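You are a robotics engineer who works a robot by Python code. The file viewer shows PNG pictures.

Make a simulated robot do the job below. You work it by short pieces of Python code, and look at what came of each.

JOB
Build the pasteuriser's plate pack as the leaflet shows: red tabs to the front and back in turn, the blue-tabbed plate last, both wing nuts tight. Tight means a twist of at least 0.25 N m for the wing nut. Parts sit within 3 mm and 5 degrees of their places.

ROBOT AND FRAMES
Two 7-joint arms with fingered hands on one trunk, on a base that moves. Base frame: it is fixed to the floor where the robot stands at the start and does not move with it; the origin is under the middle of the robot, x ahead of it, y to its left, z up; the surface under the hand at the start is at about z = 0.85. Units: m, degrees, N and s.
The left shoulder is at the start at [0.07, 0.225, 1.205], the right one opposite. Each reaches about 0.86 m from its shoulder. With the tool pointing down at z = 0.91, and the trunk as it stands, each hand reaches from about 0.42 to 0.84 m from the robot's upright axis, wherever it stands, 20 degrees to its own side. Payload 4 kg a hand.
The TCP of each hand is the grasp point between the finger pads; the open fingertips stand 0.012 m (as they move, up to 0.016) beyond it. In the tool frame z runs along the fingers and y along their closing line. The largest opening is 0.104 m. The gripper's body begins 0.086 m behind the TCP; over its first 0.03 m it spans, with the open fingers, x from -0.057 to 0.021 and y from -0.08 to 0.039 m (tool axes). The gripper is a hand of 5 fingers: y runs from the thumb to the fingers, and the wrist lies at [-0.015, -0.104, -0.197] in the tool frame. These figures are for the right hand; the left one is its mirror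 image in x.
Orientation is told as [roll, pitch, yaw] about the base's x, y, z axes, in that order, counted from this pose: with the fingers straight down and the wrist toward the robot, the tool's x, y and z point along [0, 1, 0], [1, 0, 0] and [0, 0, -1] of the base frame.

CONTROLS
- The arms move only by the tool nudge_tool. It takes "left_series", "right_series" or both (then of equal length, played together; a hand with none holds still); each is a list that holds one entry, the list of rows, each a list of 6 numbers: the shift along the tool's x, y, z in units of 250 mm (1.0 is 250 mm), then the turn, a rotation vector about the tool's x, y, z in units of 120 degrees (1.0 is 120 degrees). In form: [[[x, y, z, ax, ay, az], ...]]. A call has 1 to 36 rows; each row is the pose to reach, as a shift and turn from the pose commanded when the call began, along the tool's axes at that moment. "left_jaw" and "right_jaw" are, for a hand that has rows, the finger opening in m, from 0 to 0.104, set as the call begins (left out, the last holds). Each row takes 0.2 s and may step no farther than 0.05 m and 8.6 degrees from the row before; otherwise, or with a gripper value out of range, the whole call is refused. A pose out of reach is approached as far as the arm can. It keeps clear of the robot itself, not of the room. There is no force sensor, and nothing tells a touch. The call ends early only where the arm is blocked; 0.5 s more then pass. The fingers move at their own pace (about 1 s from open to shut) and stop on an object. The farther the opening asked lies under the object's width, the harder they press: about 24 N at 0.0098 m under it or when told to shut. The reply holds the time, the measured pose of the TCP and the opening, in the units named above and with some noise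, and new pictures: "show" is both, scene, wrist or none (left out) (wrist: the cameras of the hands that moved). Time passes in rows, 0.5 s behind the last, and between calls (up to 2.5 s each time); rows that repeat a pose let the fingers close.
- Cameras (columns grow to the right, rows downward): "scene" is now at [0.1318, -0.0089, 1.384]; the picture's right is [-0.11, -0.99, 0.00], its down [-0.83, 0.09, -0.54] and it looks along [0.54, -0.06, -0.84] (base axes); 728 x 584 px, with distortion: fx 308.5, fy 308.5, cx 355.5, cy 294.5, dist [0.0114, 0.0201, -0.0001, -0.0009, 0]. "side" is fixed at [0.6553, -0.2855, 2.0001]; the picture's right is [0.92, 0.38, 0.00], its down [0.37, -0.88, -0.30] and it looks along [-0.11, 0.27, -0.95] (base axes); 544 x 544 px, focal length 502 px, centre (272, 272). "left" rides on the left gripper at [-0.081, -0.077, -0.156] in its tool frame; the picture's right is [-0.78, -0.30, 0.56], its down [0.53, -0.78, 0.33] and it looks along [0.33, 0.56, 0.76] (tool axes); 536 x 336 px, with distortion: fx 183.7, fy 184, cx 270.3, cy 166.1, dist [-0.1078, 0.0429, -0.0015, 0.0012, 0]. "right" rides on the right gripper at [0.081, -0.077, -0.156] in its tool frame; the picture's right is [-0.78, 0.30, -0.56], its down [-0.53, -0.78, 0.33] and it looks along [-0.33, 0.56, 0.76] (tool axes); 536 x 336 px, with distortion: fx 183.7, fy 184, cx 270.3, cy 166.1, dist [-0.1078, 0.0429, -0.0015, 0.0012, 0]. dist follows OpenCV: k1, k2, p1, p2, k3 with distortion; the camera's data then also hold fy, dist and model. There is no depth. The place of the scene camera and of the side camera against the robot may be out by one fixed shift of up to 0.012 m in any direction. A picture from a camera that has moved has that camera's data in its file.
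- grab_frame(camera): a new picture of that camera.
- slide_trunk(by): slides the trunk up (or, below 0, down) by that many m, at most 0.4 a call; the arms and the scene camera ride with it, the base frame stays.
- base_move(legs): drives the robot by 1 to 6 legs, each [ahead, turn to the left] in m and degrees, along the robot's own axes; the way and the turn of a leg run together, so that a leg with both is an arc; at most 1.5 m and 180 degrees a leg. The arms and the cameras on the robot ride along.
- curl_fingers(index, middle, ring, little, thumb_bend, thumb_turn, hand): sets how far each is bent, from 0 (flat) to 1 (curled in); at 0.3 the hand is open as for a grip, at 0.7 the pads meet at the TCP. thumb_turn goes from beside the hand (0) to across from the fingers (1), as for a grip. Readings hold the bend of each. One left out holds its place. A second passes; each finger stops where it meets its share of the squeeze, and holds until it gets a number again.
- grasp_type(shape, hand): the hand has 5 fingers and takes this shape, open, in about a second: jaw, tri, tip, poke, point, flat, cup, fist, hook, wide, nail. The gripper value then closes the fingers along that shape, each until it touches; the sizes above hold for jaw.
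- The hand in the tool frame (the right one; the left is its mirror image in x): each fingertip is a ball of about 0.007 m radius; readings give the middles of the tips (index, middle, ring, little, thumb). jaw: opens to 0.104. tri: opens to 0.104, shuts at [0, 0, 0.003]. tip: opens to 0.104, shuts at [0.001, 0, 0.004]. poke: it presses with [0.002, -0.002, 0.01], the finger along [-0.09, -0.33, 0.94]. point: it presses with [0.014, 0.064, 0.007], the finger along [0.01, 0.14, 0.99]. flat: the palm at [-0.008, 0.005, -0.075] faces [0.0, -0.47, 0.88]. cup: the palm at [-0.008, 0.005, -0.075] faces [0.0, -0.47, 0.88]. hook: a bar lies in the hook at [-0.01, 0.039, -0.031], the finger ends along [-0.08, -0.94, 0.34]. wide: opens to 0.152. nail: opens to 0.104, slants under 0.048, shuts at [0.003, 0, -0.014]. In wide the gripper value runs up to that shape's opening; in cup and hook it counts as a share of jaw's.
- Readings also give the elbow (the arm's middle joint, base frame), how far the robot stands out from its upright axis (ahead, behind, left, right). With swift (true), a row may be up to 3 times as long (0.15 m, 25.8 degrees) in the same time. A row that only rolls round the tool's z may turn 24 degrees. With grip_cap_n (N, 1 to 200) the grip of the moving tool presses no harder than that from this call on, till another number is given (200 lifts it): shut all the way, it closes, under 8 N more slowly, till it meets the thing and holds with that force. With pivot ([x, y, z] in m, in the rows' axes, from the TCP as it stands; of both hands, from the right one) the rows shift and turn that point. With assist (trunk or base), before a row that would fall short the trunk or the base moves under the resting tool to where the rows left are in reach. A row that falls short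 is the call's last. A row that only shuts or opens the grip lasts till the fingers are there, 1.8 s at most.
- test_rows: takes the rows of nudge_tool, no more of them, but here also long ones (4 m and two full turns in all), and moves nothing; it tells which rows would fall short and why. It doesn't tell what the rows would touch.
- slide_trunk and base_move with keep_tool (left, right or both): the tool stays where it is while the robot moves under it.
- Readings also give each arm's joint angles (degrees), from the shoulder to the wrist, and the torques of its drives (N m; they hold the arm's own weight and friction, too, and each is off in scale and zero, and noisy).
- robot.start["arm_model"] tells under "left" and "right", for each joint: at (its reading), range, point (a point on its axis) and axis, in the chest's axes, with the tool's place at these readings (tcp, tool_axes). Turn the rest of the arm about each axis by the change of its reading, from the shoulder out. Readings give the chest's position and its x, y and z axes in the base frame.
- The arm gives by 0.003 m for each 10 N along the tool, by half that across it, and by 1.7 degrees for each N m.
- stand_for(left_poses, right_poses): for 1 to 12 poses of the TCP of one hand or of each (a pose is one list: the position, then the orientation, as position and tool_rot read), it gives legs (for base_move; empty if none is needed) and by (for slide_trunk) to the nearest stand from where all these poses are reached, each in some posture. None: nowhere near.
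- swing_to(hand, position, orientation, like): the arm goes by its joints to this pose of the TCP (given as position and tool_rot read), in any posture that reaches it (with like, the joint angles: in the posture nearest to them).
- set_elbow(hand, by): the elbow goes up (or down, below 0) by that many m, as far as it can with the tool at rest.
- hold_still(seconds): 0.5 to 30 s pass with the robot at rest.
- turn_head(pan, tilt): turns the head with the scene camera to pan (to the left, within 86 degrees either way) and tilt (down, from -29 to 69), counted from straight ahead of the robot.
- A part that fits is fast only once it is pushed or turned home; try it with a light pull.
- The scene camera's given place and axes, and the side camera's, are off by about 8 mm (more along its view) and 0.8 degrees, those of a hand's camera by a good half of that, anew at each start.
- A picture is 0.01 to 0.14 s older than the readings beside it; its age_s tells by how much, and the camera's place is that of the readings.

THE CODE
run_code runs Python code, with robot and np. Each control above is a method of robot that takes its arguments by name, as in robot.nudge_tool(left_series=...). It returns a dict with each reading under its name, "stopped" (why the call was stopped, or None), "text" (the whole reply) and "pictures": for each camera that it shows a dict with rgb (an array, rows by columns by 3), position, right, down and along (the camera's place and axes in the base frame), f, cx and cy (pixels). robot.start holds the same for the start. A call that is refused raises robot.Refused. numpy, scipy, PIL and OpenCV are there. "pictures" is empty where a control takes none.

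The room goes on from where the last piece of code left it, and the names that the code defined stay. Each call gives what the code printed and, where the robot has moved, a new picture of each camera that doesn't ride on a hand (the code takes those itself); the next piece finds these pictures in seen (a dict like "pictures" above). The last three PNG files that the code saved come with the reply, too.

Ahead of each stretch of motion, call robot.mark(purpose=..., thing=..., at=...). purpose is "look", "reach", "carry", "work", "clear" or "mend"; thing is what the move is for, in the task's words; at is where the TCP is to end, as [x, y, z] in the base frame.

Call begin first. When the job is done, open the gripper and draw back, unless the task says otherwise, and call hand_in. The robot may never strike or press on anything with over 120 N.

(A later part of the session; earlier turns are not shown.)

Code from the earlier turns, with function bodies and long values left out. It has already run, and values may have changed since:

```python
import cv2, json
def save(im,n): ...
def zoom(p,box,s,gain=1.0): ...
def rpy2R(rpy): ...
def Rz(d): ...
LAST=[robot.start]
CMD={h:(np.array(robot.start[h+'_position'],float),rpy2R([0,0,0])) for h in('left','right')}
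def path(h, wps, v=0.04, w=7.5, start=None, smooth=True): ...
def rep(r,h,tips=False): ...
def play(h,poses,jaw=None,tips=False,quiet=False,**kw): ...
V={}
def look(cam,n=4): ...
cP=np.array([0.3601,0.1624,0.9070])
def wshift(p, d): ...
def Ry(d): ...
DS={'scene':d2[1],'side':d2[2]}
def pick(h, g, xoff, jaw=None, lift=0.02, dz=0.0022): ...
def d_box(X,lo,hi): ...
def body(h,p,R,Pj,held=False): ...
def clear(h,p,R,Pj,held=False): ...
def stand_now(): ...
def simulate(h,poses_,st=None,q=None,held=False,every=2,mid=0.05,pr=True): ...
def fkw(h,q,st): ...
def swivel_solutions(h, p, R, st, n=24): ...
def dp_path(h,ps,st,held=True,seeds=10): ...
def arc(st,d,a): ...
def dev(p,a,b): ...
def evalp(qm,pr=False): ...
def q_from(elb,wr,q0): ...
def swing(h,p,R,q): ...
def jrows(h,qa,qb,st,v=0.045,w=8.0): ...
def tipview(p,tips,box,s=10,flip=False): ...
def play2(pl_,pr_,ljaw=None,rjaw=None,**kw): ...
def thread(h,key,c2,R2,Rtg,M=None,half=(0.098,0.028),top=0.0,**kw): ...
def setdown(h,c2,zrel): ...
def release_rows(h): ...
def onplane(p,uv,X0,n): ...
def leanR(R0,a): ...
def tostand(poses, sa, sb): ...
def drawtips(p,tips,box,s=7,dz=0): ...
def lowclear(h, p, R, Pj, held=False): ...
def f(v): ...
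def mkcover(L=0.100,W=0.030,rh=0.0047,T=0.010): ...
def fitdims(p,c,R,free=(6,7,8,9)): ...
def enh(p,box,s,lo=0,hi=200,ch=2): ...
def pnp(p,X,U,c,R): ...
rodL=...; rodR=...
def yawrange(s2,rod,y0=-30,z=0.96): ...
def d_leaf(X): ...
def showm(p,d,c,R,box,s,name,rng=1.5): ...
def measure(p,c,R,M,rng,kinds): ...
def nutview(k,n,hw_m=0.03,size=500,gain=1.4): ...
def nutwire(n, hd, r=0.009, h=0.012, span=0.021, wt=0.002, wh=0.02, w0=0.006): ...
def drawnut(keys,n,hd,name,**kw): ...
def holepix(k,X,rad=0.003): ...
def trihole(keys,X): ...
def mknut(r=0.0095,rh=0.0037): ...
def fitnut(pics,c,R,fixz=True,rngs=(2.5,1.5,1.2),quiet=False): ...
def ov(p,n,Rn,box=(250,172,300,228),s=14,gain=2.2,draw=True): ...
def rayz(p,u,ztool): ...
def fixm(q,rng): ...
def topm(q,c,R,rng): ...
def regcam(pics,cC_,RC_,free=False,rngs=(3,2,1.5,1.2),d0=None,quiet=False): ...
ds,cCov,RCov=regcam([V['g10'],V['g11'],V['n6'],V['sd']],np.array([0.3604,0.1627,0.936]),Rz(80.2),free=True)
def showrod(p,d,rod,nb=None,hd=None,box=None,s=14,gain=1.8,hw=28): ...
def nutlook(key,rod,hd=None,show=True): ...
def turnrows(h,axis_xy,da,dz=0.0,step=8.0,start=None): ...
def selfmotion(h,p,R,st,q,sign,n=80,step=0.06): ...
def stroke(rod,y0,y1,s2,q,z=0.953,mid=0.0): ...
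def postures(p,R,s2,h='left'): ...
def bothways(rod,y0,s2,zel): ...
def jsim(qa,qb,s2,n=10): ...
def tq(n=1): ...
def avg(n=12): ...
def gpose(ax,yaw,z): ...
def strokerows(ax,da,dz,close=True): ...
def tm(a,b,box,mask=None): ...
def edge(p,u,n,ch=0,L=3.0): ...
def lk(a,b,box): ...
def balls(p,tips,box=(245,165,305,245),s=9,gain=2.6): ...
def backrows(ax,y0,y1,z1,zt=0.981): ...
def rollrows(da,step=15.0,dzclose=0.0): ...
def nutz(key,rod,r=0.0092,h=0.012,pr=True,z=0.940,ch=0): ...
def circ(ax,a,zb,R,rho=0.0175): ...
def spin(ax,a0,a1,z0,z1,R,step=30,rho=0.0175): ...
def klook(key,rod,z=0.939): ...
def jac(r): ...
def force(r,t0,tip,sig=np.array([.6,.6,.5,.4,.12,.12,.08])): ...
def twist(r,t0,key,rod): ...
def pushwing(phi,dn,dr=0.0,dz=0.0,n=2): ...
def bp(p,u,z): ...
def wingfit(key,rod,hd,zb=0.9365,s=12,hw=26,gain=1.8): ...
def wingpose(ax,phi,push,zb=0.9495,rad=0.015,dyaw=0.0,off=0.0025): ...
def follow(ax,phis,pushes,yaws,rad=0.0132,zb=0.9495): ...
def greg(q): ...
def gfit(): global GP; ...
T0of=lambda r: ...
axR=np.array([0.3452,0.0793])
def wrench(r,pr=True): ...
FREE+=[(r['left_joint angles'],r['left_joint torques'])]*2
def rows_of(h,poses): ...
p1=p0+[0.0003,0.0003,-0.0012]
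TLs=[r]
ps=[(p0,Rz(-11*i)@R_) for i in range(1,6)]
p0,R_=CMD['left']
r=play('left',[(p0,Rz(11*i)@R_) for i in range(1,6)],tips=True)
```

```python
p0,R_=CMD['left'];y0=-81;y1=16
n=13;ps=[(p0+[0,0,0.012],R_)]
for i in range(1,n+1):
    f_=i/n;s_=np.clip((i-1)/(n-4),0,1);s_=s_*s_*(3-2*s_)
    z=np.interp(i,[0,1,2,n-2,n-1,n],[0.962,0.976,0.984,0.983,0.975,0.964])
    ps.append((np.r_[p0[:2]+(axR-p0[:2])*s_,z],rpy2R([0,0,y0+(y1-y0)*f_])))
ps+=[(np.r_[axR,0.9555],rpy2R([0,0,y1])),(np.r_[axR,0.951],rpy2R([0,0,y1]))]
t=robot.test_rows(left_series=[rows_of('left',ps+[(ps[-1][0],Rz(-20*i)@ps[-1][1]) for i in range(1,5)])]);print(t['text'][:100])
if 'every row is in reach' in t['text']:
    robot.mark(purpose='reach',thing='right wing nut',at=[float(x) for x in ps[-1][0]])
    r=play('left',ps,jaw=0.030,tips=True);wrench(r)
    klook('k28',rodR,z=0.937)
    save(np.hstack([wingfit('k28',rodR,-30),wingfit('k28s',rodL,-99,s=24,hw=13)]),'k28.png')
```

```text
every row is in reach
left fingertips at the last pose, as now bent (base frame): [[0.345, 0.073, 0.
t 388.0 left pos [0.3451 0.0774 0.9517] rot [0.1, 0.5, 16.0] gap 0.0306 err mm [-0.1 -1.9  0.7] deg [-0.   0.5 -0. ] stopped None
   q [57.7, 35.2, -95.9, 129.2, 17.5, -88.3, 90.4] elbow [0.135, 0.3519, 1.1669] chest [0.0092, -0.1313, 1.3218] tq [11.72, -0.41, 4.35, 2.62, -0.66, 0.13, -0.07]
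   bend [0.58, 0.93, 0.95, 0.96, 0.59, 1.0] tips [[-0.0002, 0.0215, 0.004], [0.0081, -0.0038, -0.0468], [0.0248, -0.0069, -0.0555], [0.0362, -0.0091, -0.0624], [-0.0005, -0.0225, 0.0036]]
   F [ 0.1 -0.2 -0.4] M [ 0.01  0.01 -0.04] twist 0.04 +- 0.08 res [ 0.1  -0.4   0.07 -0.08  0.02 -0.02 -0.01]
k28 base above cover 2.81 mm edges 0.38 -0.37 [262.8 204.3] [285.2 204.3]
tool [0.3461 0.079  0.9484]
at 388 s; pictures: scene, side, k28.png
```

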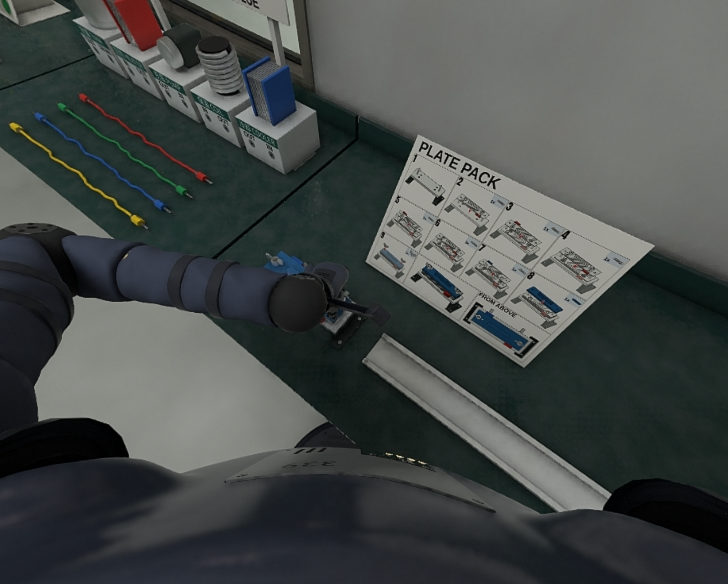

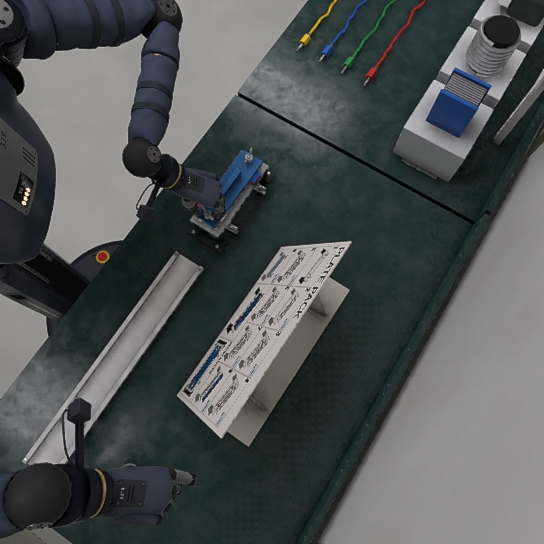

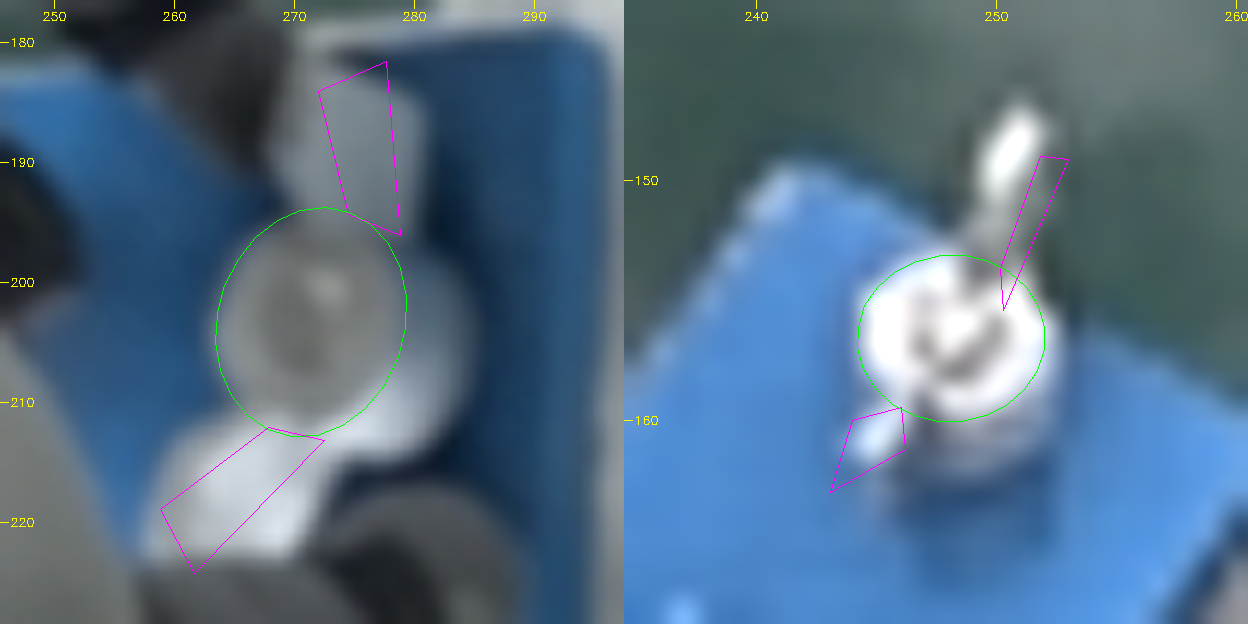

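```python
FREE.append((r['left_joint angles'],r['left_joint torques']));gfit()
p0,R_=CMD['left']
robot.mark(purpose='work',thing='right wing nut',at=[float(x) for x in p0])
r=play('left',[(p0,R_)]+[(p0,Rz(-10*i)@R_) for i in range(1,5)],jaw=0.013,tips=True);wrench(r);TRs=[r]
klook('k29',rodR,z=0.937)
save(np.hstack([wingfit('k29',rodR,-40),wingfit('k29s',rodR,-40,s=24,hw=13)]),'k29.png')
for nm_,q_,t_,tip in (('n2k',[64.7,18.4,-85.5,85.7,99.4,-102.6,-117.4],[17.53,0.88,4.25,0.2,-0.25,-1.21,0.08],0),('n2f',[65.2,18.6,-86.0,85.9,99.9,-102.4,-117.1],[15.83,-1.58,6.31,0.86,0.1,0.44,-0.2],0),
    ('k15',[40.3,57.2,-54.6,101.3,92.3,-59.6,-49.7],[11.9,13.79,6.44,-3.05,-2.07,-0.88,-0.35],0),('k14',[40.7,56.5,-55.0,101.9,90.7,-59.1,-47.2],[11.49,11.09,6.52,-1.48,-1.08,-0.58,-0.28],0),
    ('k8',[28.5,51.3,-51.3,122.7,24.5,-72.0,53.3],[7.77,6.74,3.16,3.44,0.23,-0.72,-0.18],0),('k4',[29.0,28.3,-65.8,128.6,5.2,-96.1,64.0],[8.11,-2.73,1.19,5.36,0.43,1.11,0.07],0),('n2j',[28.4,31.4,-65.3,129.9,6.4,-94.1,64.4],[10.69,-0.65,4.05,6.91,-0.52,0.21,-0.09],0)):
    print(nm_,end='');wrench({'left_joint angles':q_,'left_joint torques':t_})
```

```text
[-5.9890e+02 -1.0000e-02  7.1000e-01  1.0300e+00  6.1902e+02  2.4760e+01
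  7.5000e-01 -7.1000e-01 -9.3000e-01 -9.4000e-01 -3.0000e-02  8.0000e-02
 -5.0000e-02]
rms [0.37 0.41 0.22 0.23 0.06 0.07 0.04]
t 390.2 left pos [0.3485 0.0852 0.9505] rot [0.1, -0.2, -23.1] gap 0.0149 err mm [ 3.3  5.9 -0.5] deg [ 0.  -0.2  0.9] stopped None
   q [69.1, 45.9, -103.8, 127.1, 29.8, -51.4, 54.7] elbow [0.1097, 0.3973, 1.2255] chest [0.009, -0.1281, 1.3202] tq [10.75, -3.58, 3.49, 5.52, 0.27, 2.15, -0.32]
   bend [0.64, 1.0, 1.0, 1.0, 0.65, 0.97] tips [[0.0003, 0.014, 0.0035], [0.0095, -0.0019, -0.057], [0.025, -0.0062, -0.0649], [0.0359, -0.0058, -0.0693], [-0.0094, -0.0119, 0.0025]]
   F [-2.2 -7.  -1.2] M [ 0.01  0.   -0.7 ] twist 0.70 +- 0.08 res [ 0.77 -0.4  -0.35 -0.01  0.01 -0.01  0.01]
k29 base above cover 2.82 mm edges 0.67 -0.67 [267.4 200.9] [290.  201.1]
tool [0.3482 0.0845 0.9484]
n2k   F [0.4 5.7 0.3] M [ 0.01  0.01 -0.08] twist 0.08 +- 0.07 res [ 0.74 -0.28 -0.53 -0.15  0.03  0.01  0.  ]
n2f   F [ 3.7 -0.8 -1.4] M [-0.01  0.   -0.03] twist 0.03 +- 0.07 res [-0.61  0.24  0.43 -0.01 -0.01 -0.01 -0.01]
k15   F [-5.5 14.6 -0.5] M [-0.01 -0.    0.03] twist -0.03 +- 0.08 res [-0.17  0.08  0.06 -0.06  0.02  0.01 -0.01]
k14   F [-4.5  9.9  0.3] M [-0.02 -0.   -0.01] twist 0.01 +- 0.08 res [-0.66  0.12  0.33 -0.32  0.09  0.02 -0.03]
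k8   F [-8.3  0.3  1.1] M [-0.   -0.01  0.04] twist -0.04 +- 0.08 res [-0.21  0.52 -0.06  0.06 -0.01  0.04  0.01]
k4   F [-1.9 -5.6 -0.3] M [ 0.01 -0.01 -0.04] twist 0.04 +- 0.08 res [-0.03  0.05 -0.23  0.05 -0.03  0.    0.  ]
n2j   F [-5.5 -0.2  9.2] M [-0.    0.01 -0.02] twist 0.02 +- 0.08 res [ 0.19 -0.14  0.2  -0.08  0.04 -0.01 -0.  ]
at 390 s; pictures: scene, side, k29.png
```

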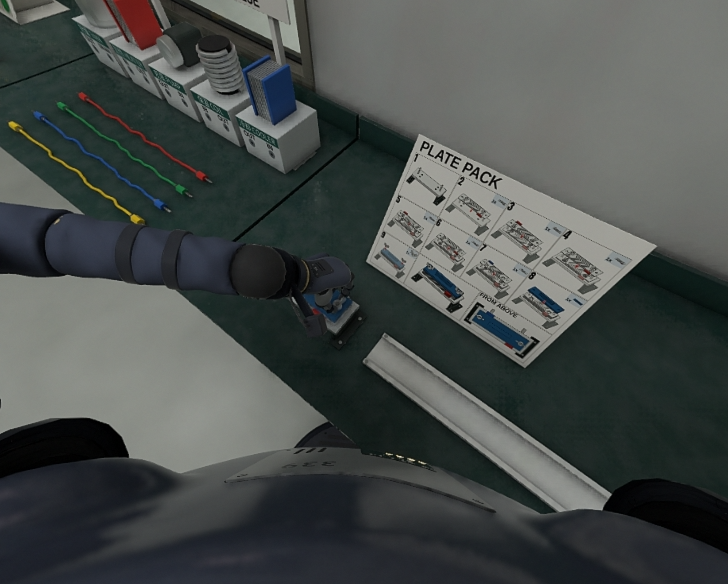

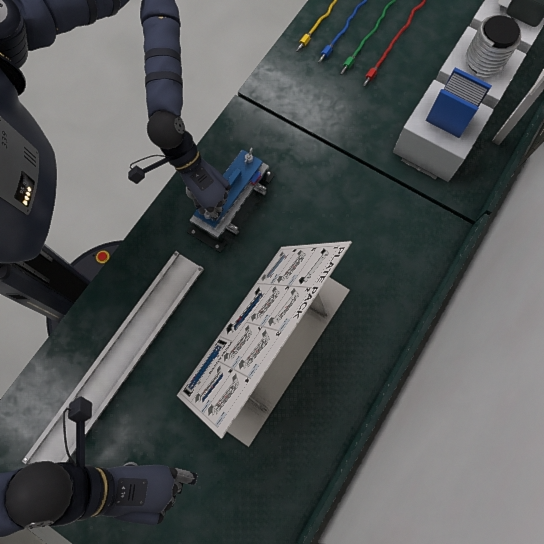

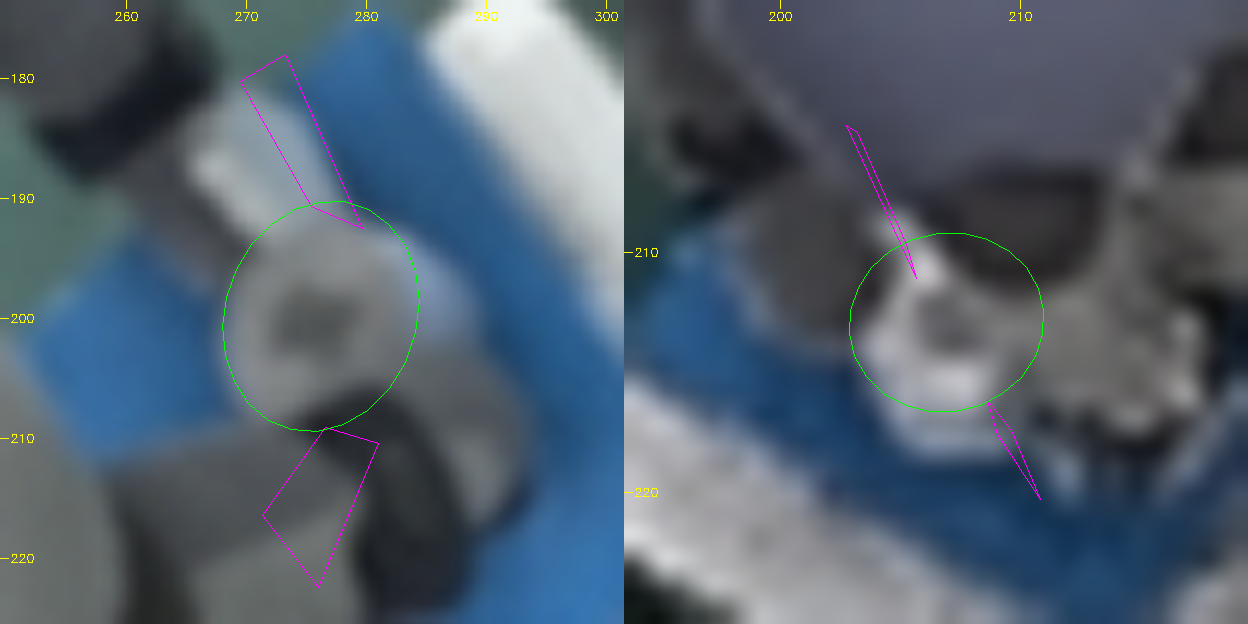

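```python
p0,R_=CMD['left']
robot.mark(purpose='clear',thing='right wing nut',at=[0.355,0.11,1.0])
ps=[(p0,Rz(10)@R_),(p0+[0,0,0.002],Rz(18)@R_),(p0+[0,0,0.012],Rz(25)@R_),(p0+[0,0,0.03],Rz(30)@R_),(p0+[0.01,0.03,0.05],Rz(34)@R_)]
r=play('left',ps,jaw=0.034,tips=True);wrench(r)
V['z1']=look('left',8);V['z1s']=look('side',8)
ds,_,_=regcam([V['z1'],V['z1s']],cCov,RCov,d0=[np.zeros(6),DS['side']]);DS['z1']=ds[0]
save(np.hstack([wingfit('z1',rodR,-30),wingfit('z1s',rodL,-95,s=24,hw=13)]),'z1.png')
save(zoom(V['z1'],(200,130,400,300),6,1.6),'z.png')
```

```text
t 391.9 left pos [0.3556 0.1085 1.001 ] rot [-0.2, 0.1, 9.8] gap 0.0366 err mm [ 0.4 -0.8  0. ] deg [-0.2  0.1 -0.2] stopped None
   q [65.3, 43.0, -92.0, 133.4, 27.6, -81.9, 81.3] elbow [0.1181, 0.388, 1.215] chest [0.0076, -0.1299, 1.3206] tq [11.9, -0.14, 4.73, 1.53, -0.74, 0.15, -0.06]
   bend [0.56, 0.93, 0.96, 0.97, 0.56, 1.0] tips [[0.0001, 0.025, 0.0041], [0.0092, -0.0047, -0.0466], [0.0241, -0.0062, -0.058], [0.0358, -0.0085, -0.062], [0.0, -0.0245, 0.0022]]
   F [ 0.6  0.  -0.9] M [ 0.01  0.   -0.01] twist 0.01 +- 0.08 res [-0.08 -0.72  0.06 -0.04 -0.   -0.05 -0.01]
   left (73, 0.29, 33, 0.12) [ 2.5  1.7 -0.5] [-0.01  0.01  0.04]
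   side (83, 0.19, 43, 0.22) [-0.1  0.9 -0.2] [-0.01  0.    0.01]
at 392 s; pictures: scene, side, z1.png, z.png
```

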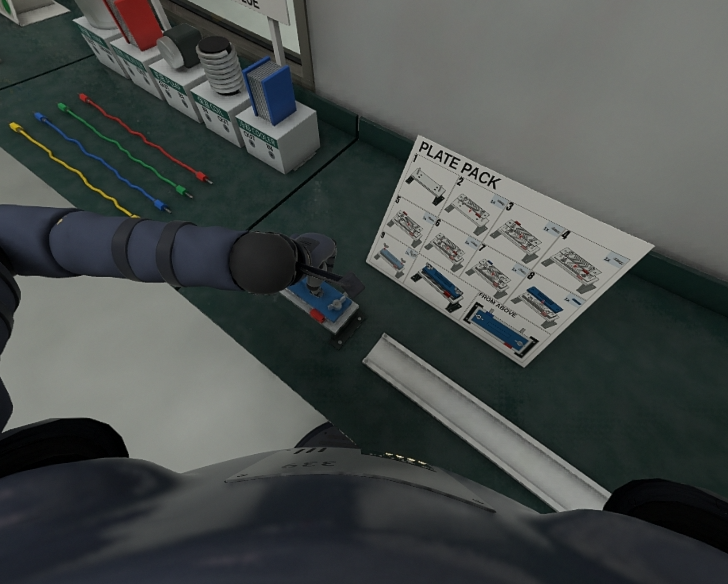

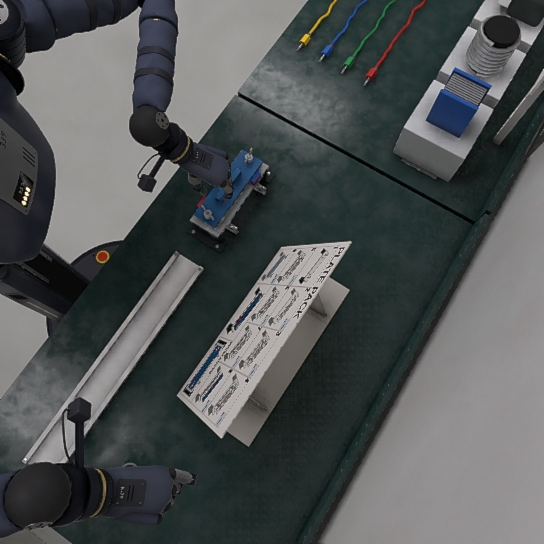

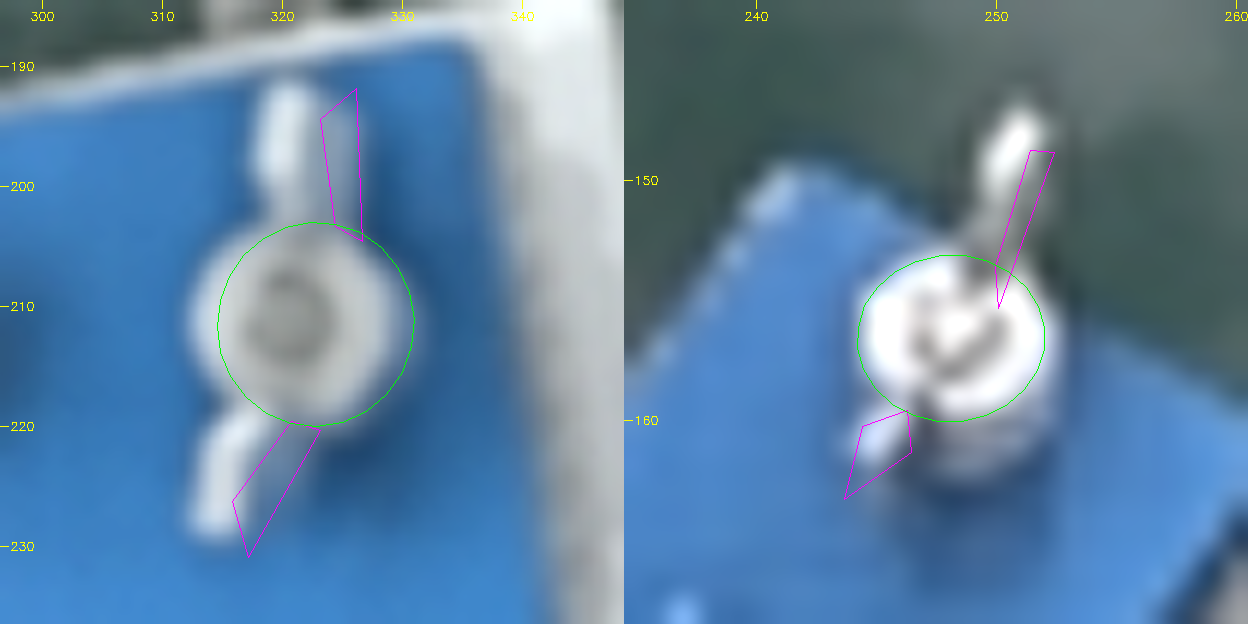

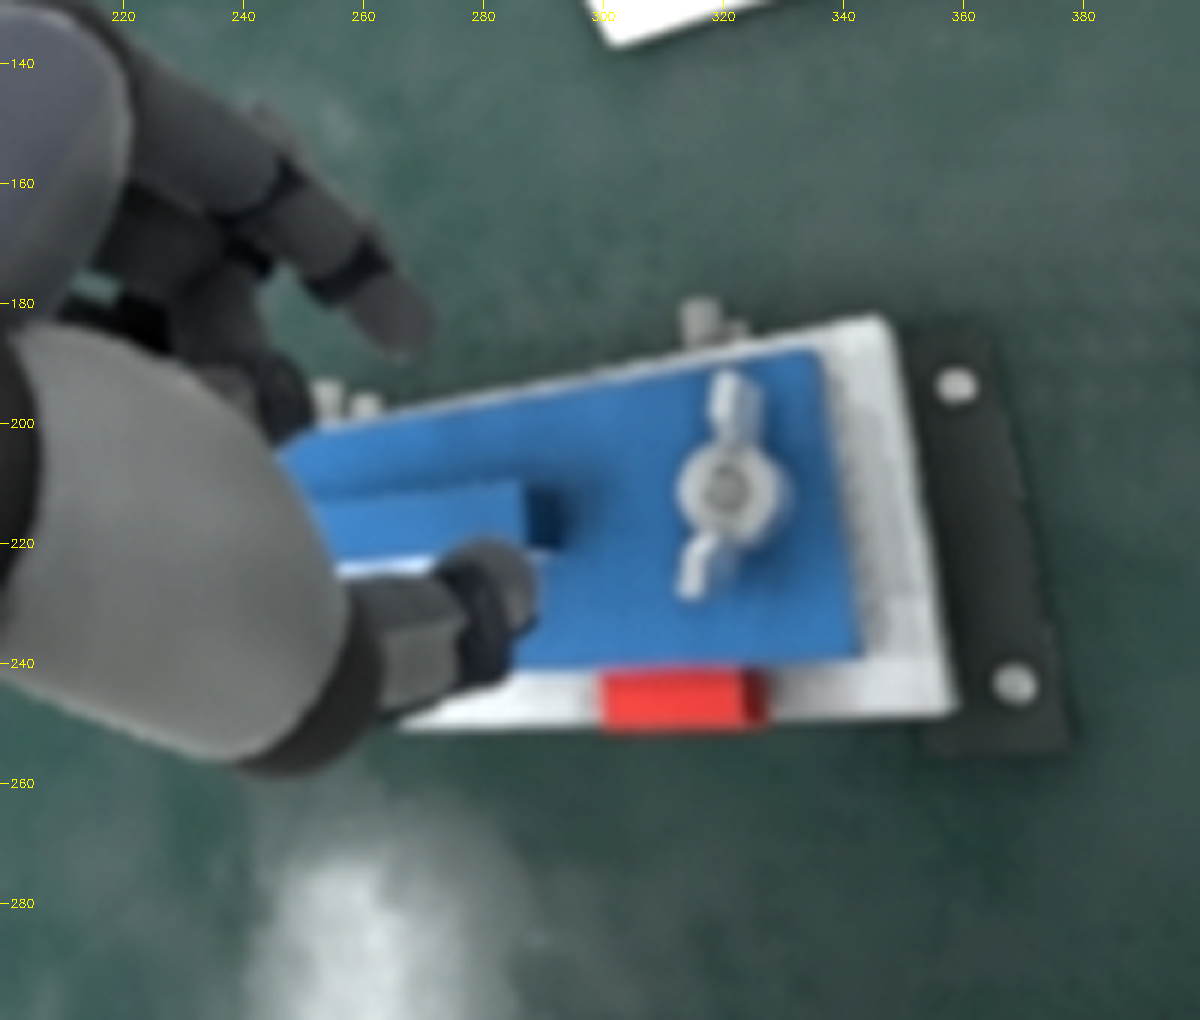

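```python
robot.mark(purpose='clear',thing='plate pack',at=[0.33,0.42,1.09])
ps=path('left',[((0.37,0.20,1.06),[0,0,22]),((0.33,0.42,1.09),[0,0,45])],v=0.045)
t=robot.test_rows(left_series=[rows_of('left',ps)]);print(t['text'][:80])
if 'every row is in reach' in t['text']:
    r=play('left',ps,jaw=0.09,tips=True)
V['z2s']=look('side',12);V['z2c']=look('scene',12);V['z2']=look('left',8)
ds,c_,R_=regcam([V['z2s'],V['z2c']],cCov,RCov,free=True,d0=[DS['side'],np.zeros(6)])
print('cover minus fixture centre mm',((c_-cP)*1000).round(1))
save(np.hstack([zoom(V['z2c'],(245,235,375,355),7,1.8),zoom(V['z2s'],(180,135,285,255),7,1.5)]),'z.png')
save(cv2.resize(np.clip(V['z2']['rgb']*1.5,0,255).astype(np.uint8),None,fx=2.6,fy=2.6,interpolation=cv2.INTER_CUBIC),'l.png')
st0=robot.start['pictures'].get('side')
if st0 is not None: save(np.hstack([st0['rgb'],V['z2s']['rgb']]),'cmp.png')
```

```text
every row is in reach
left fingertips at the last pose, as now bent (base frame)
t 394.3 left pos [0.3309 0.4188 1.0902] rot [0.1, 0.1, 44.7] gap 0.0886 err mm [ 0.9 -1.2  0.2] deg [ 0.   0.1 -0.3] stopped None
   q [72.5, 77.5, -77.1, 118.1, 50.6, -72.3, 68.4] elbow [-0.0584, 0.4321, 1.2999] chest [0.0079, -0.1309, 1.3226] tq [10.27, 1.97, 6.03, -0.61, -0.72, 0.29, -0.02]
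   bend [0.35, 0.93, 0.95, 0.96, 0.36, 0.98] tips [[-0.0009, 0.0523, 0.0036], [0.0088, -0.0038, -0.0474], [0.0246, -0.0075, -0.0562], [0.0358, -0.0085, -0.062], [-0.0006, -0.0529, 0.003]]
   side (82, 0.17, 61, 0.1) [ 0.1  0.9 -0.3] [-0.  0.  0.]
   scene (89, 0.17, 52, 0.1) [-2.9 -1.7 -1.6] [-0.   -0.01 -0.07]
cover [0.36   0.1629 0.9342] 79.61
cover minus fixture centre mm [-0.1  0.5 27.2]
at 394 s; pictures: scene, side, z.png, l.png, cmp.png
```

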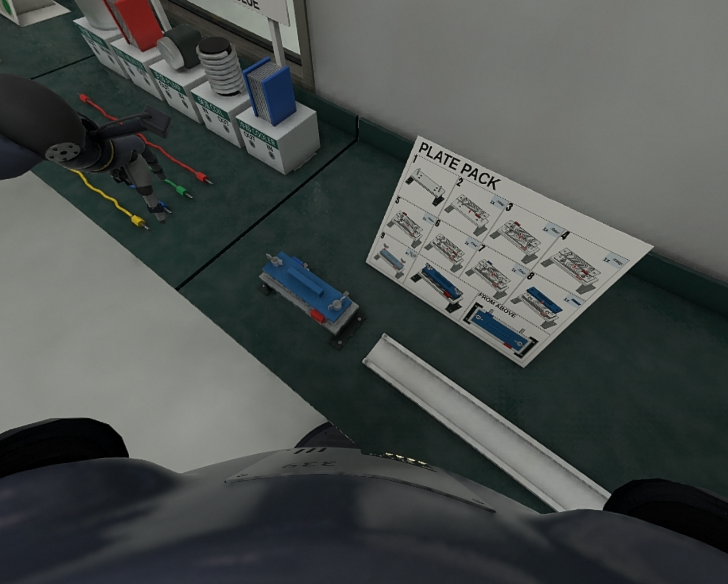

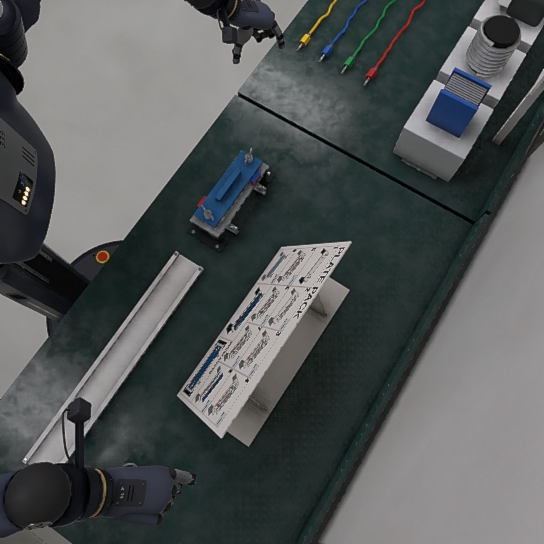

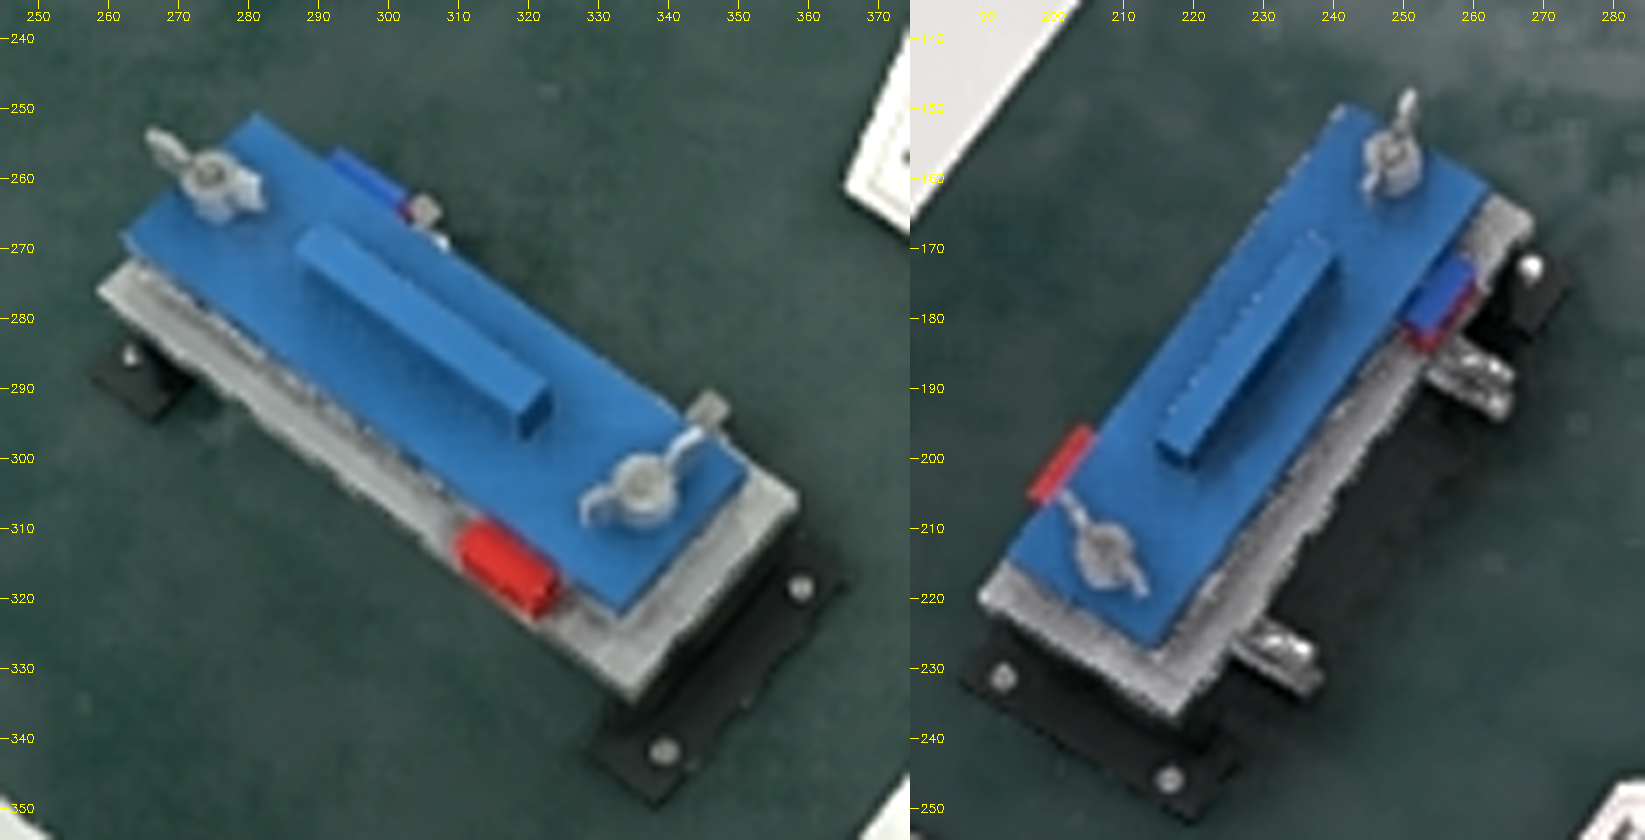

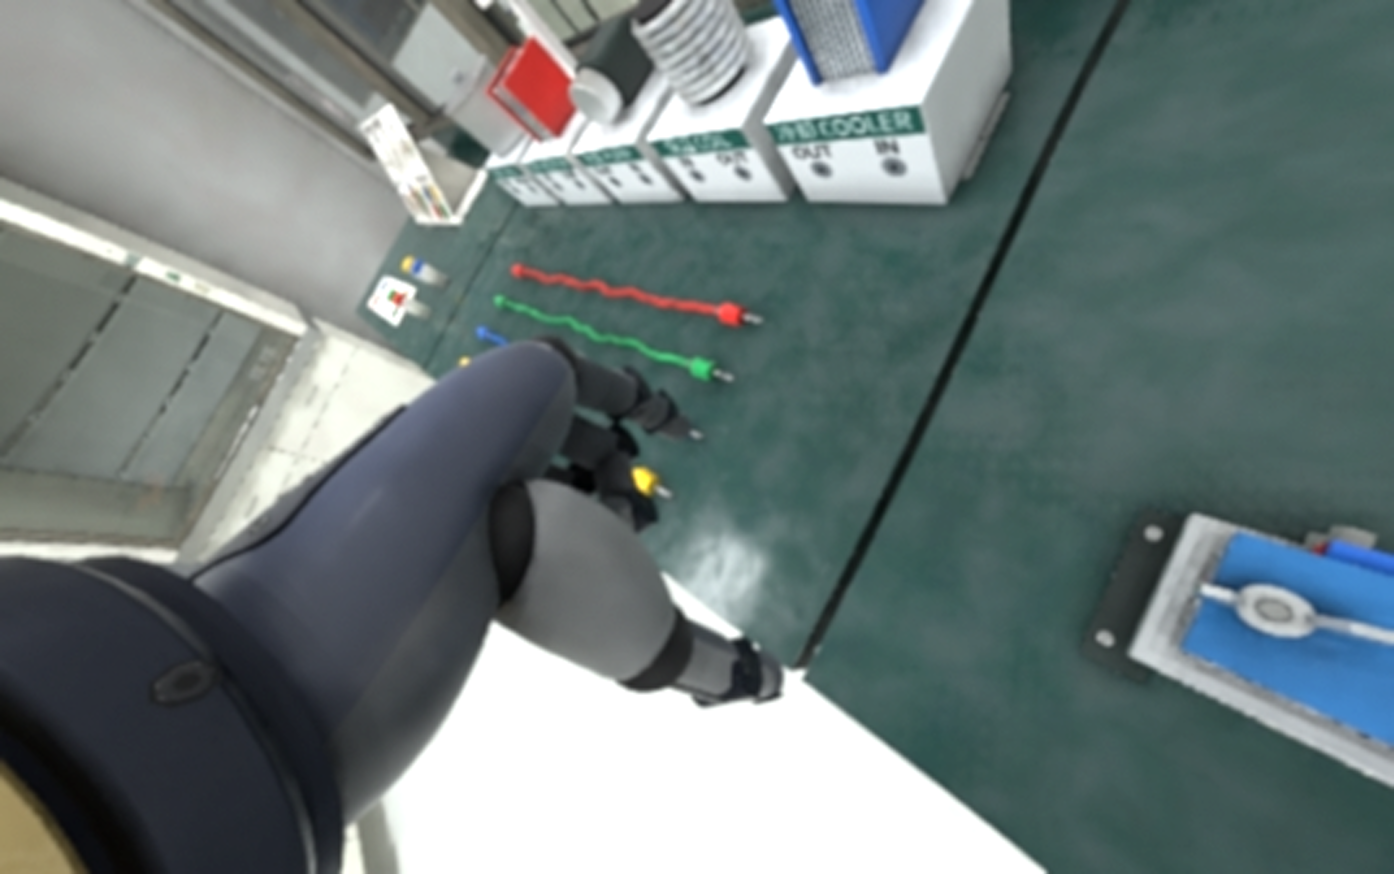

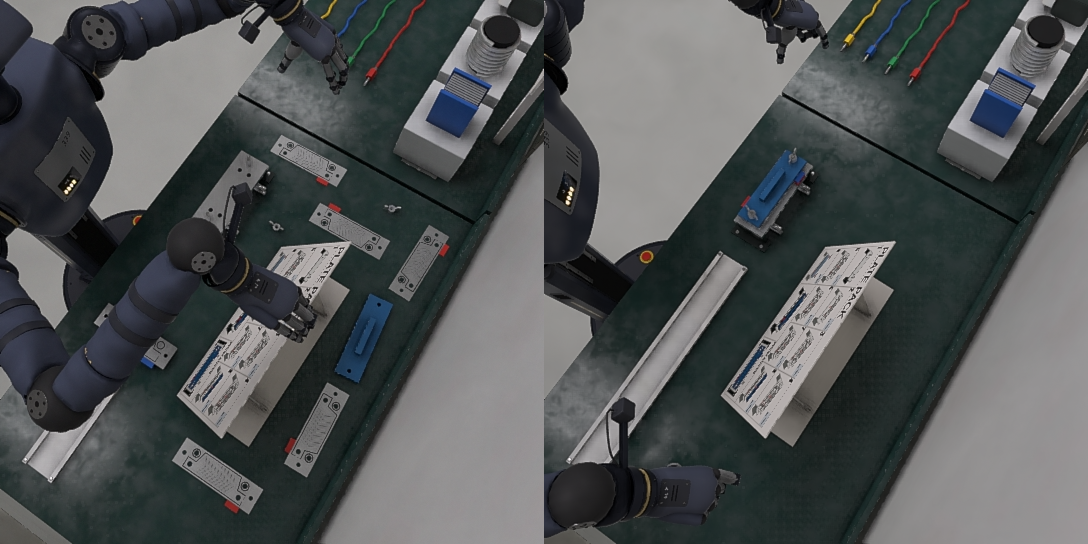

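Request:
hand_in()

```text
Handed in.
```

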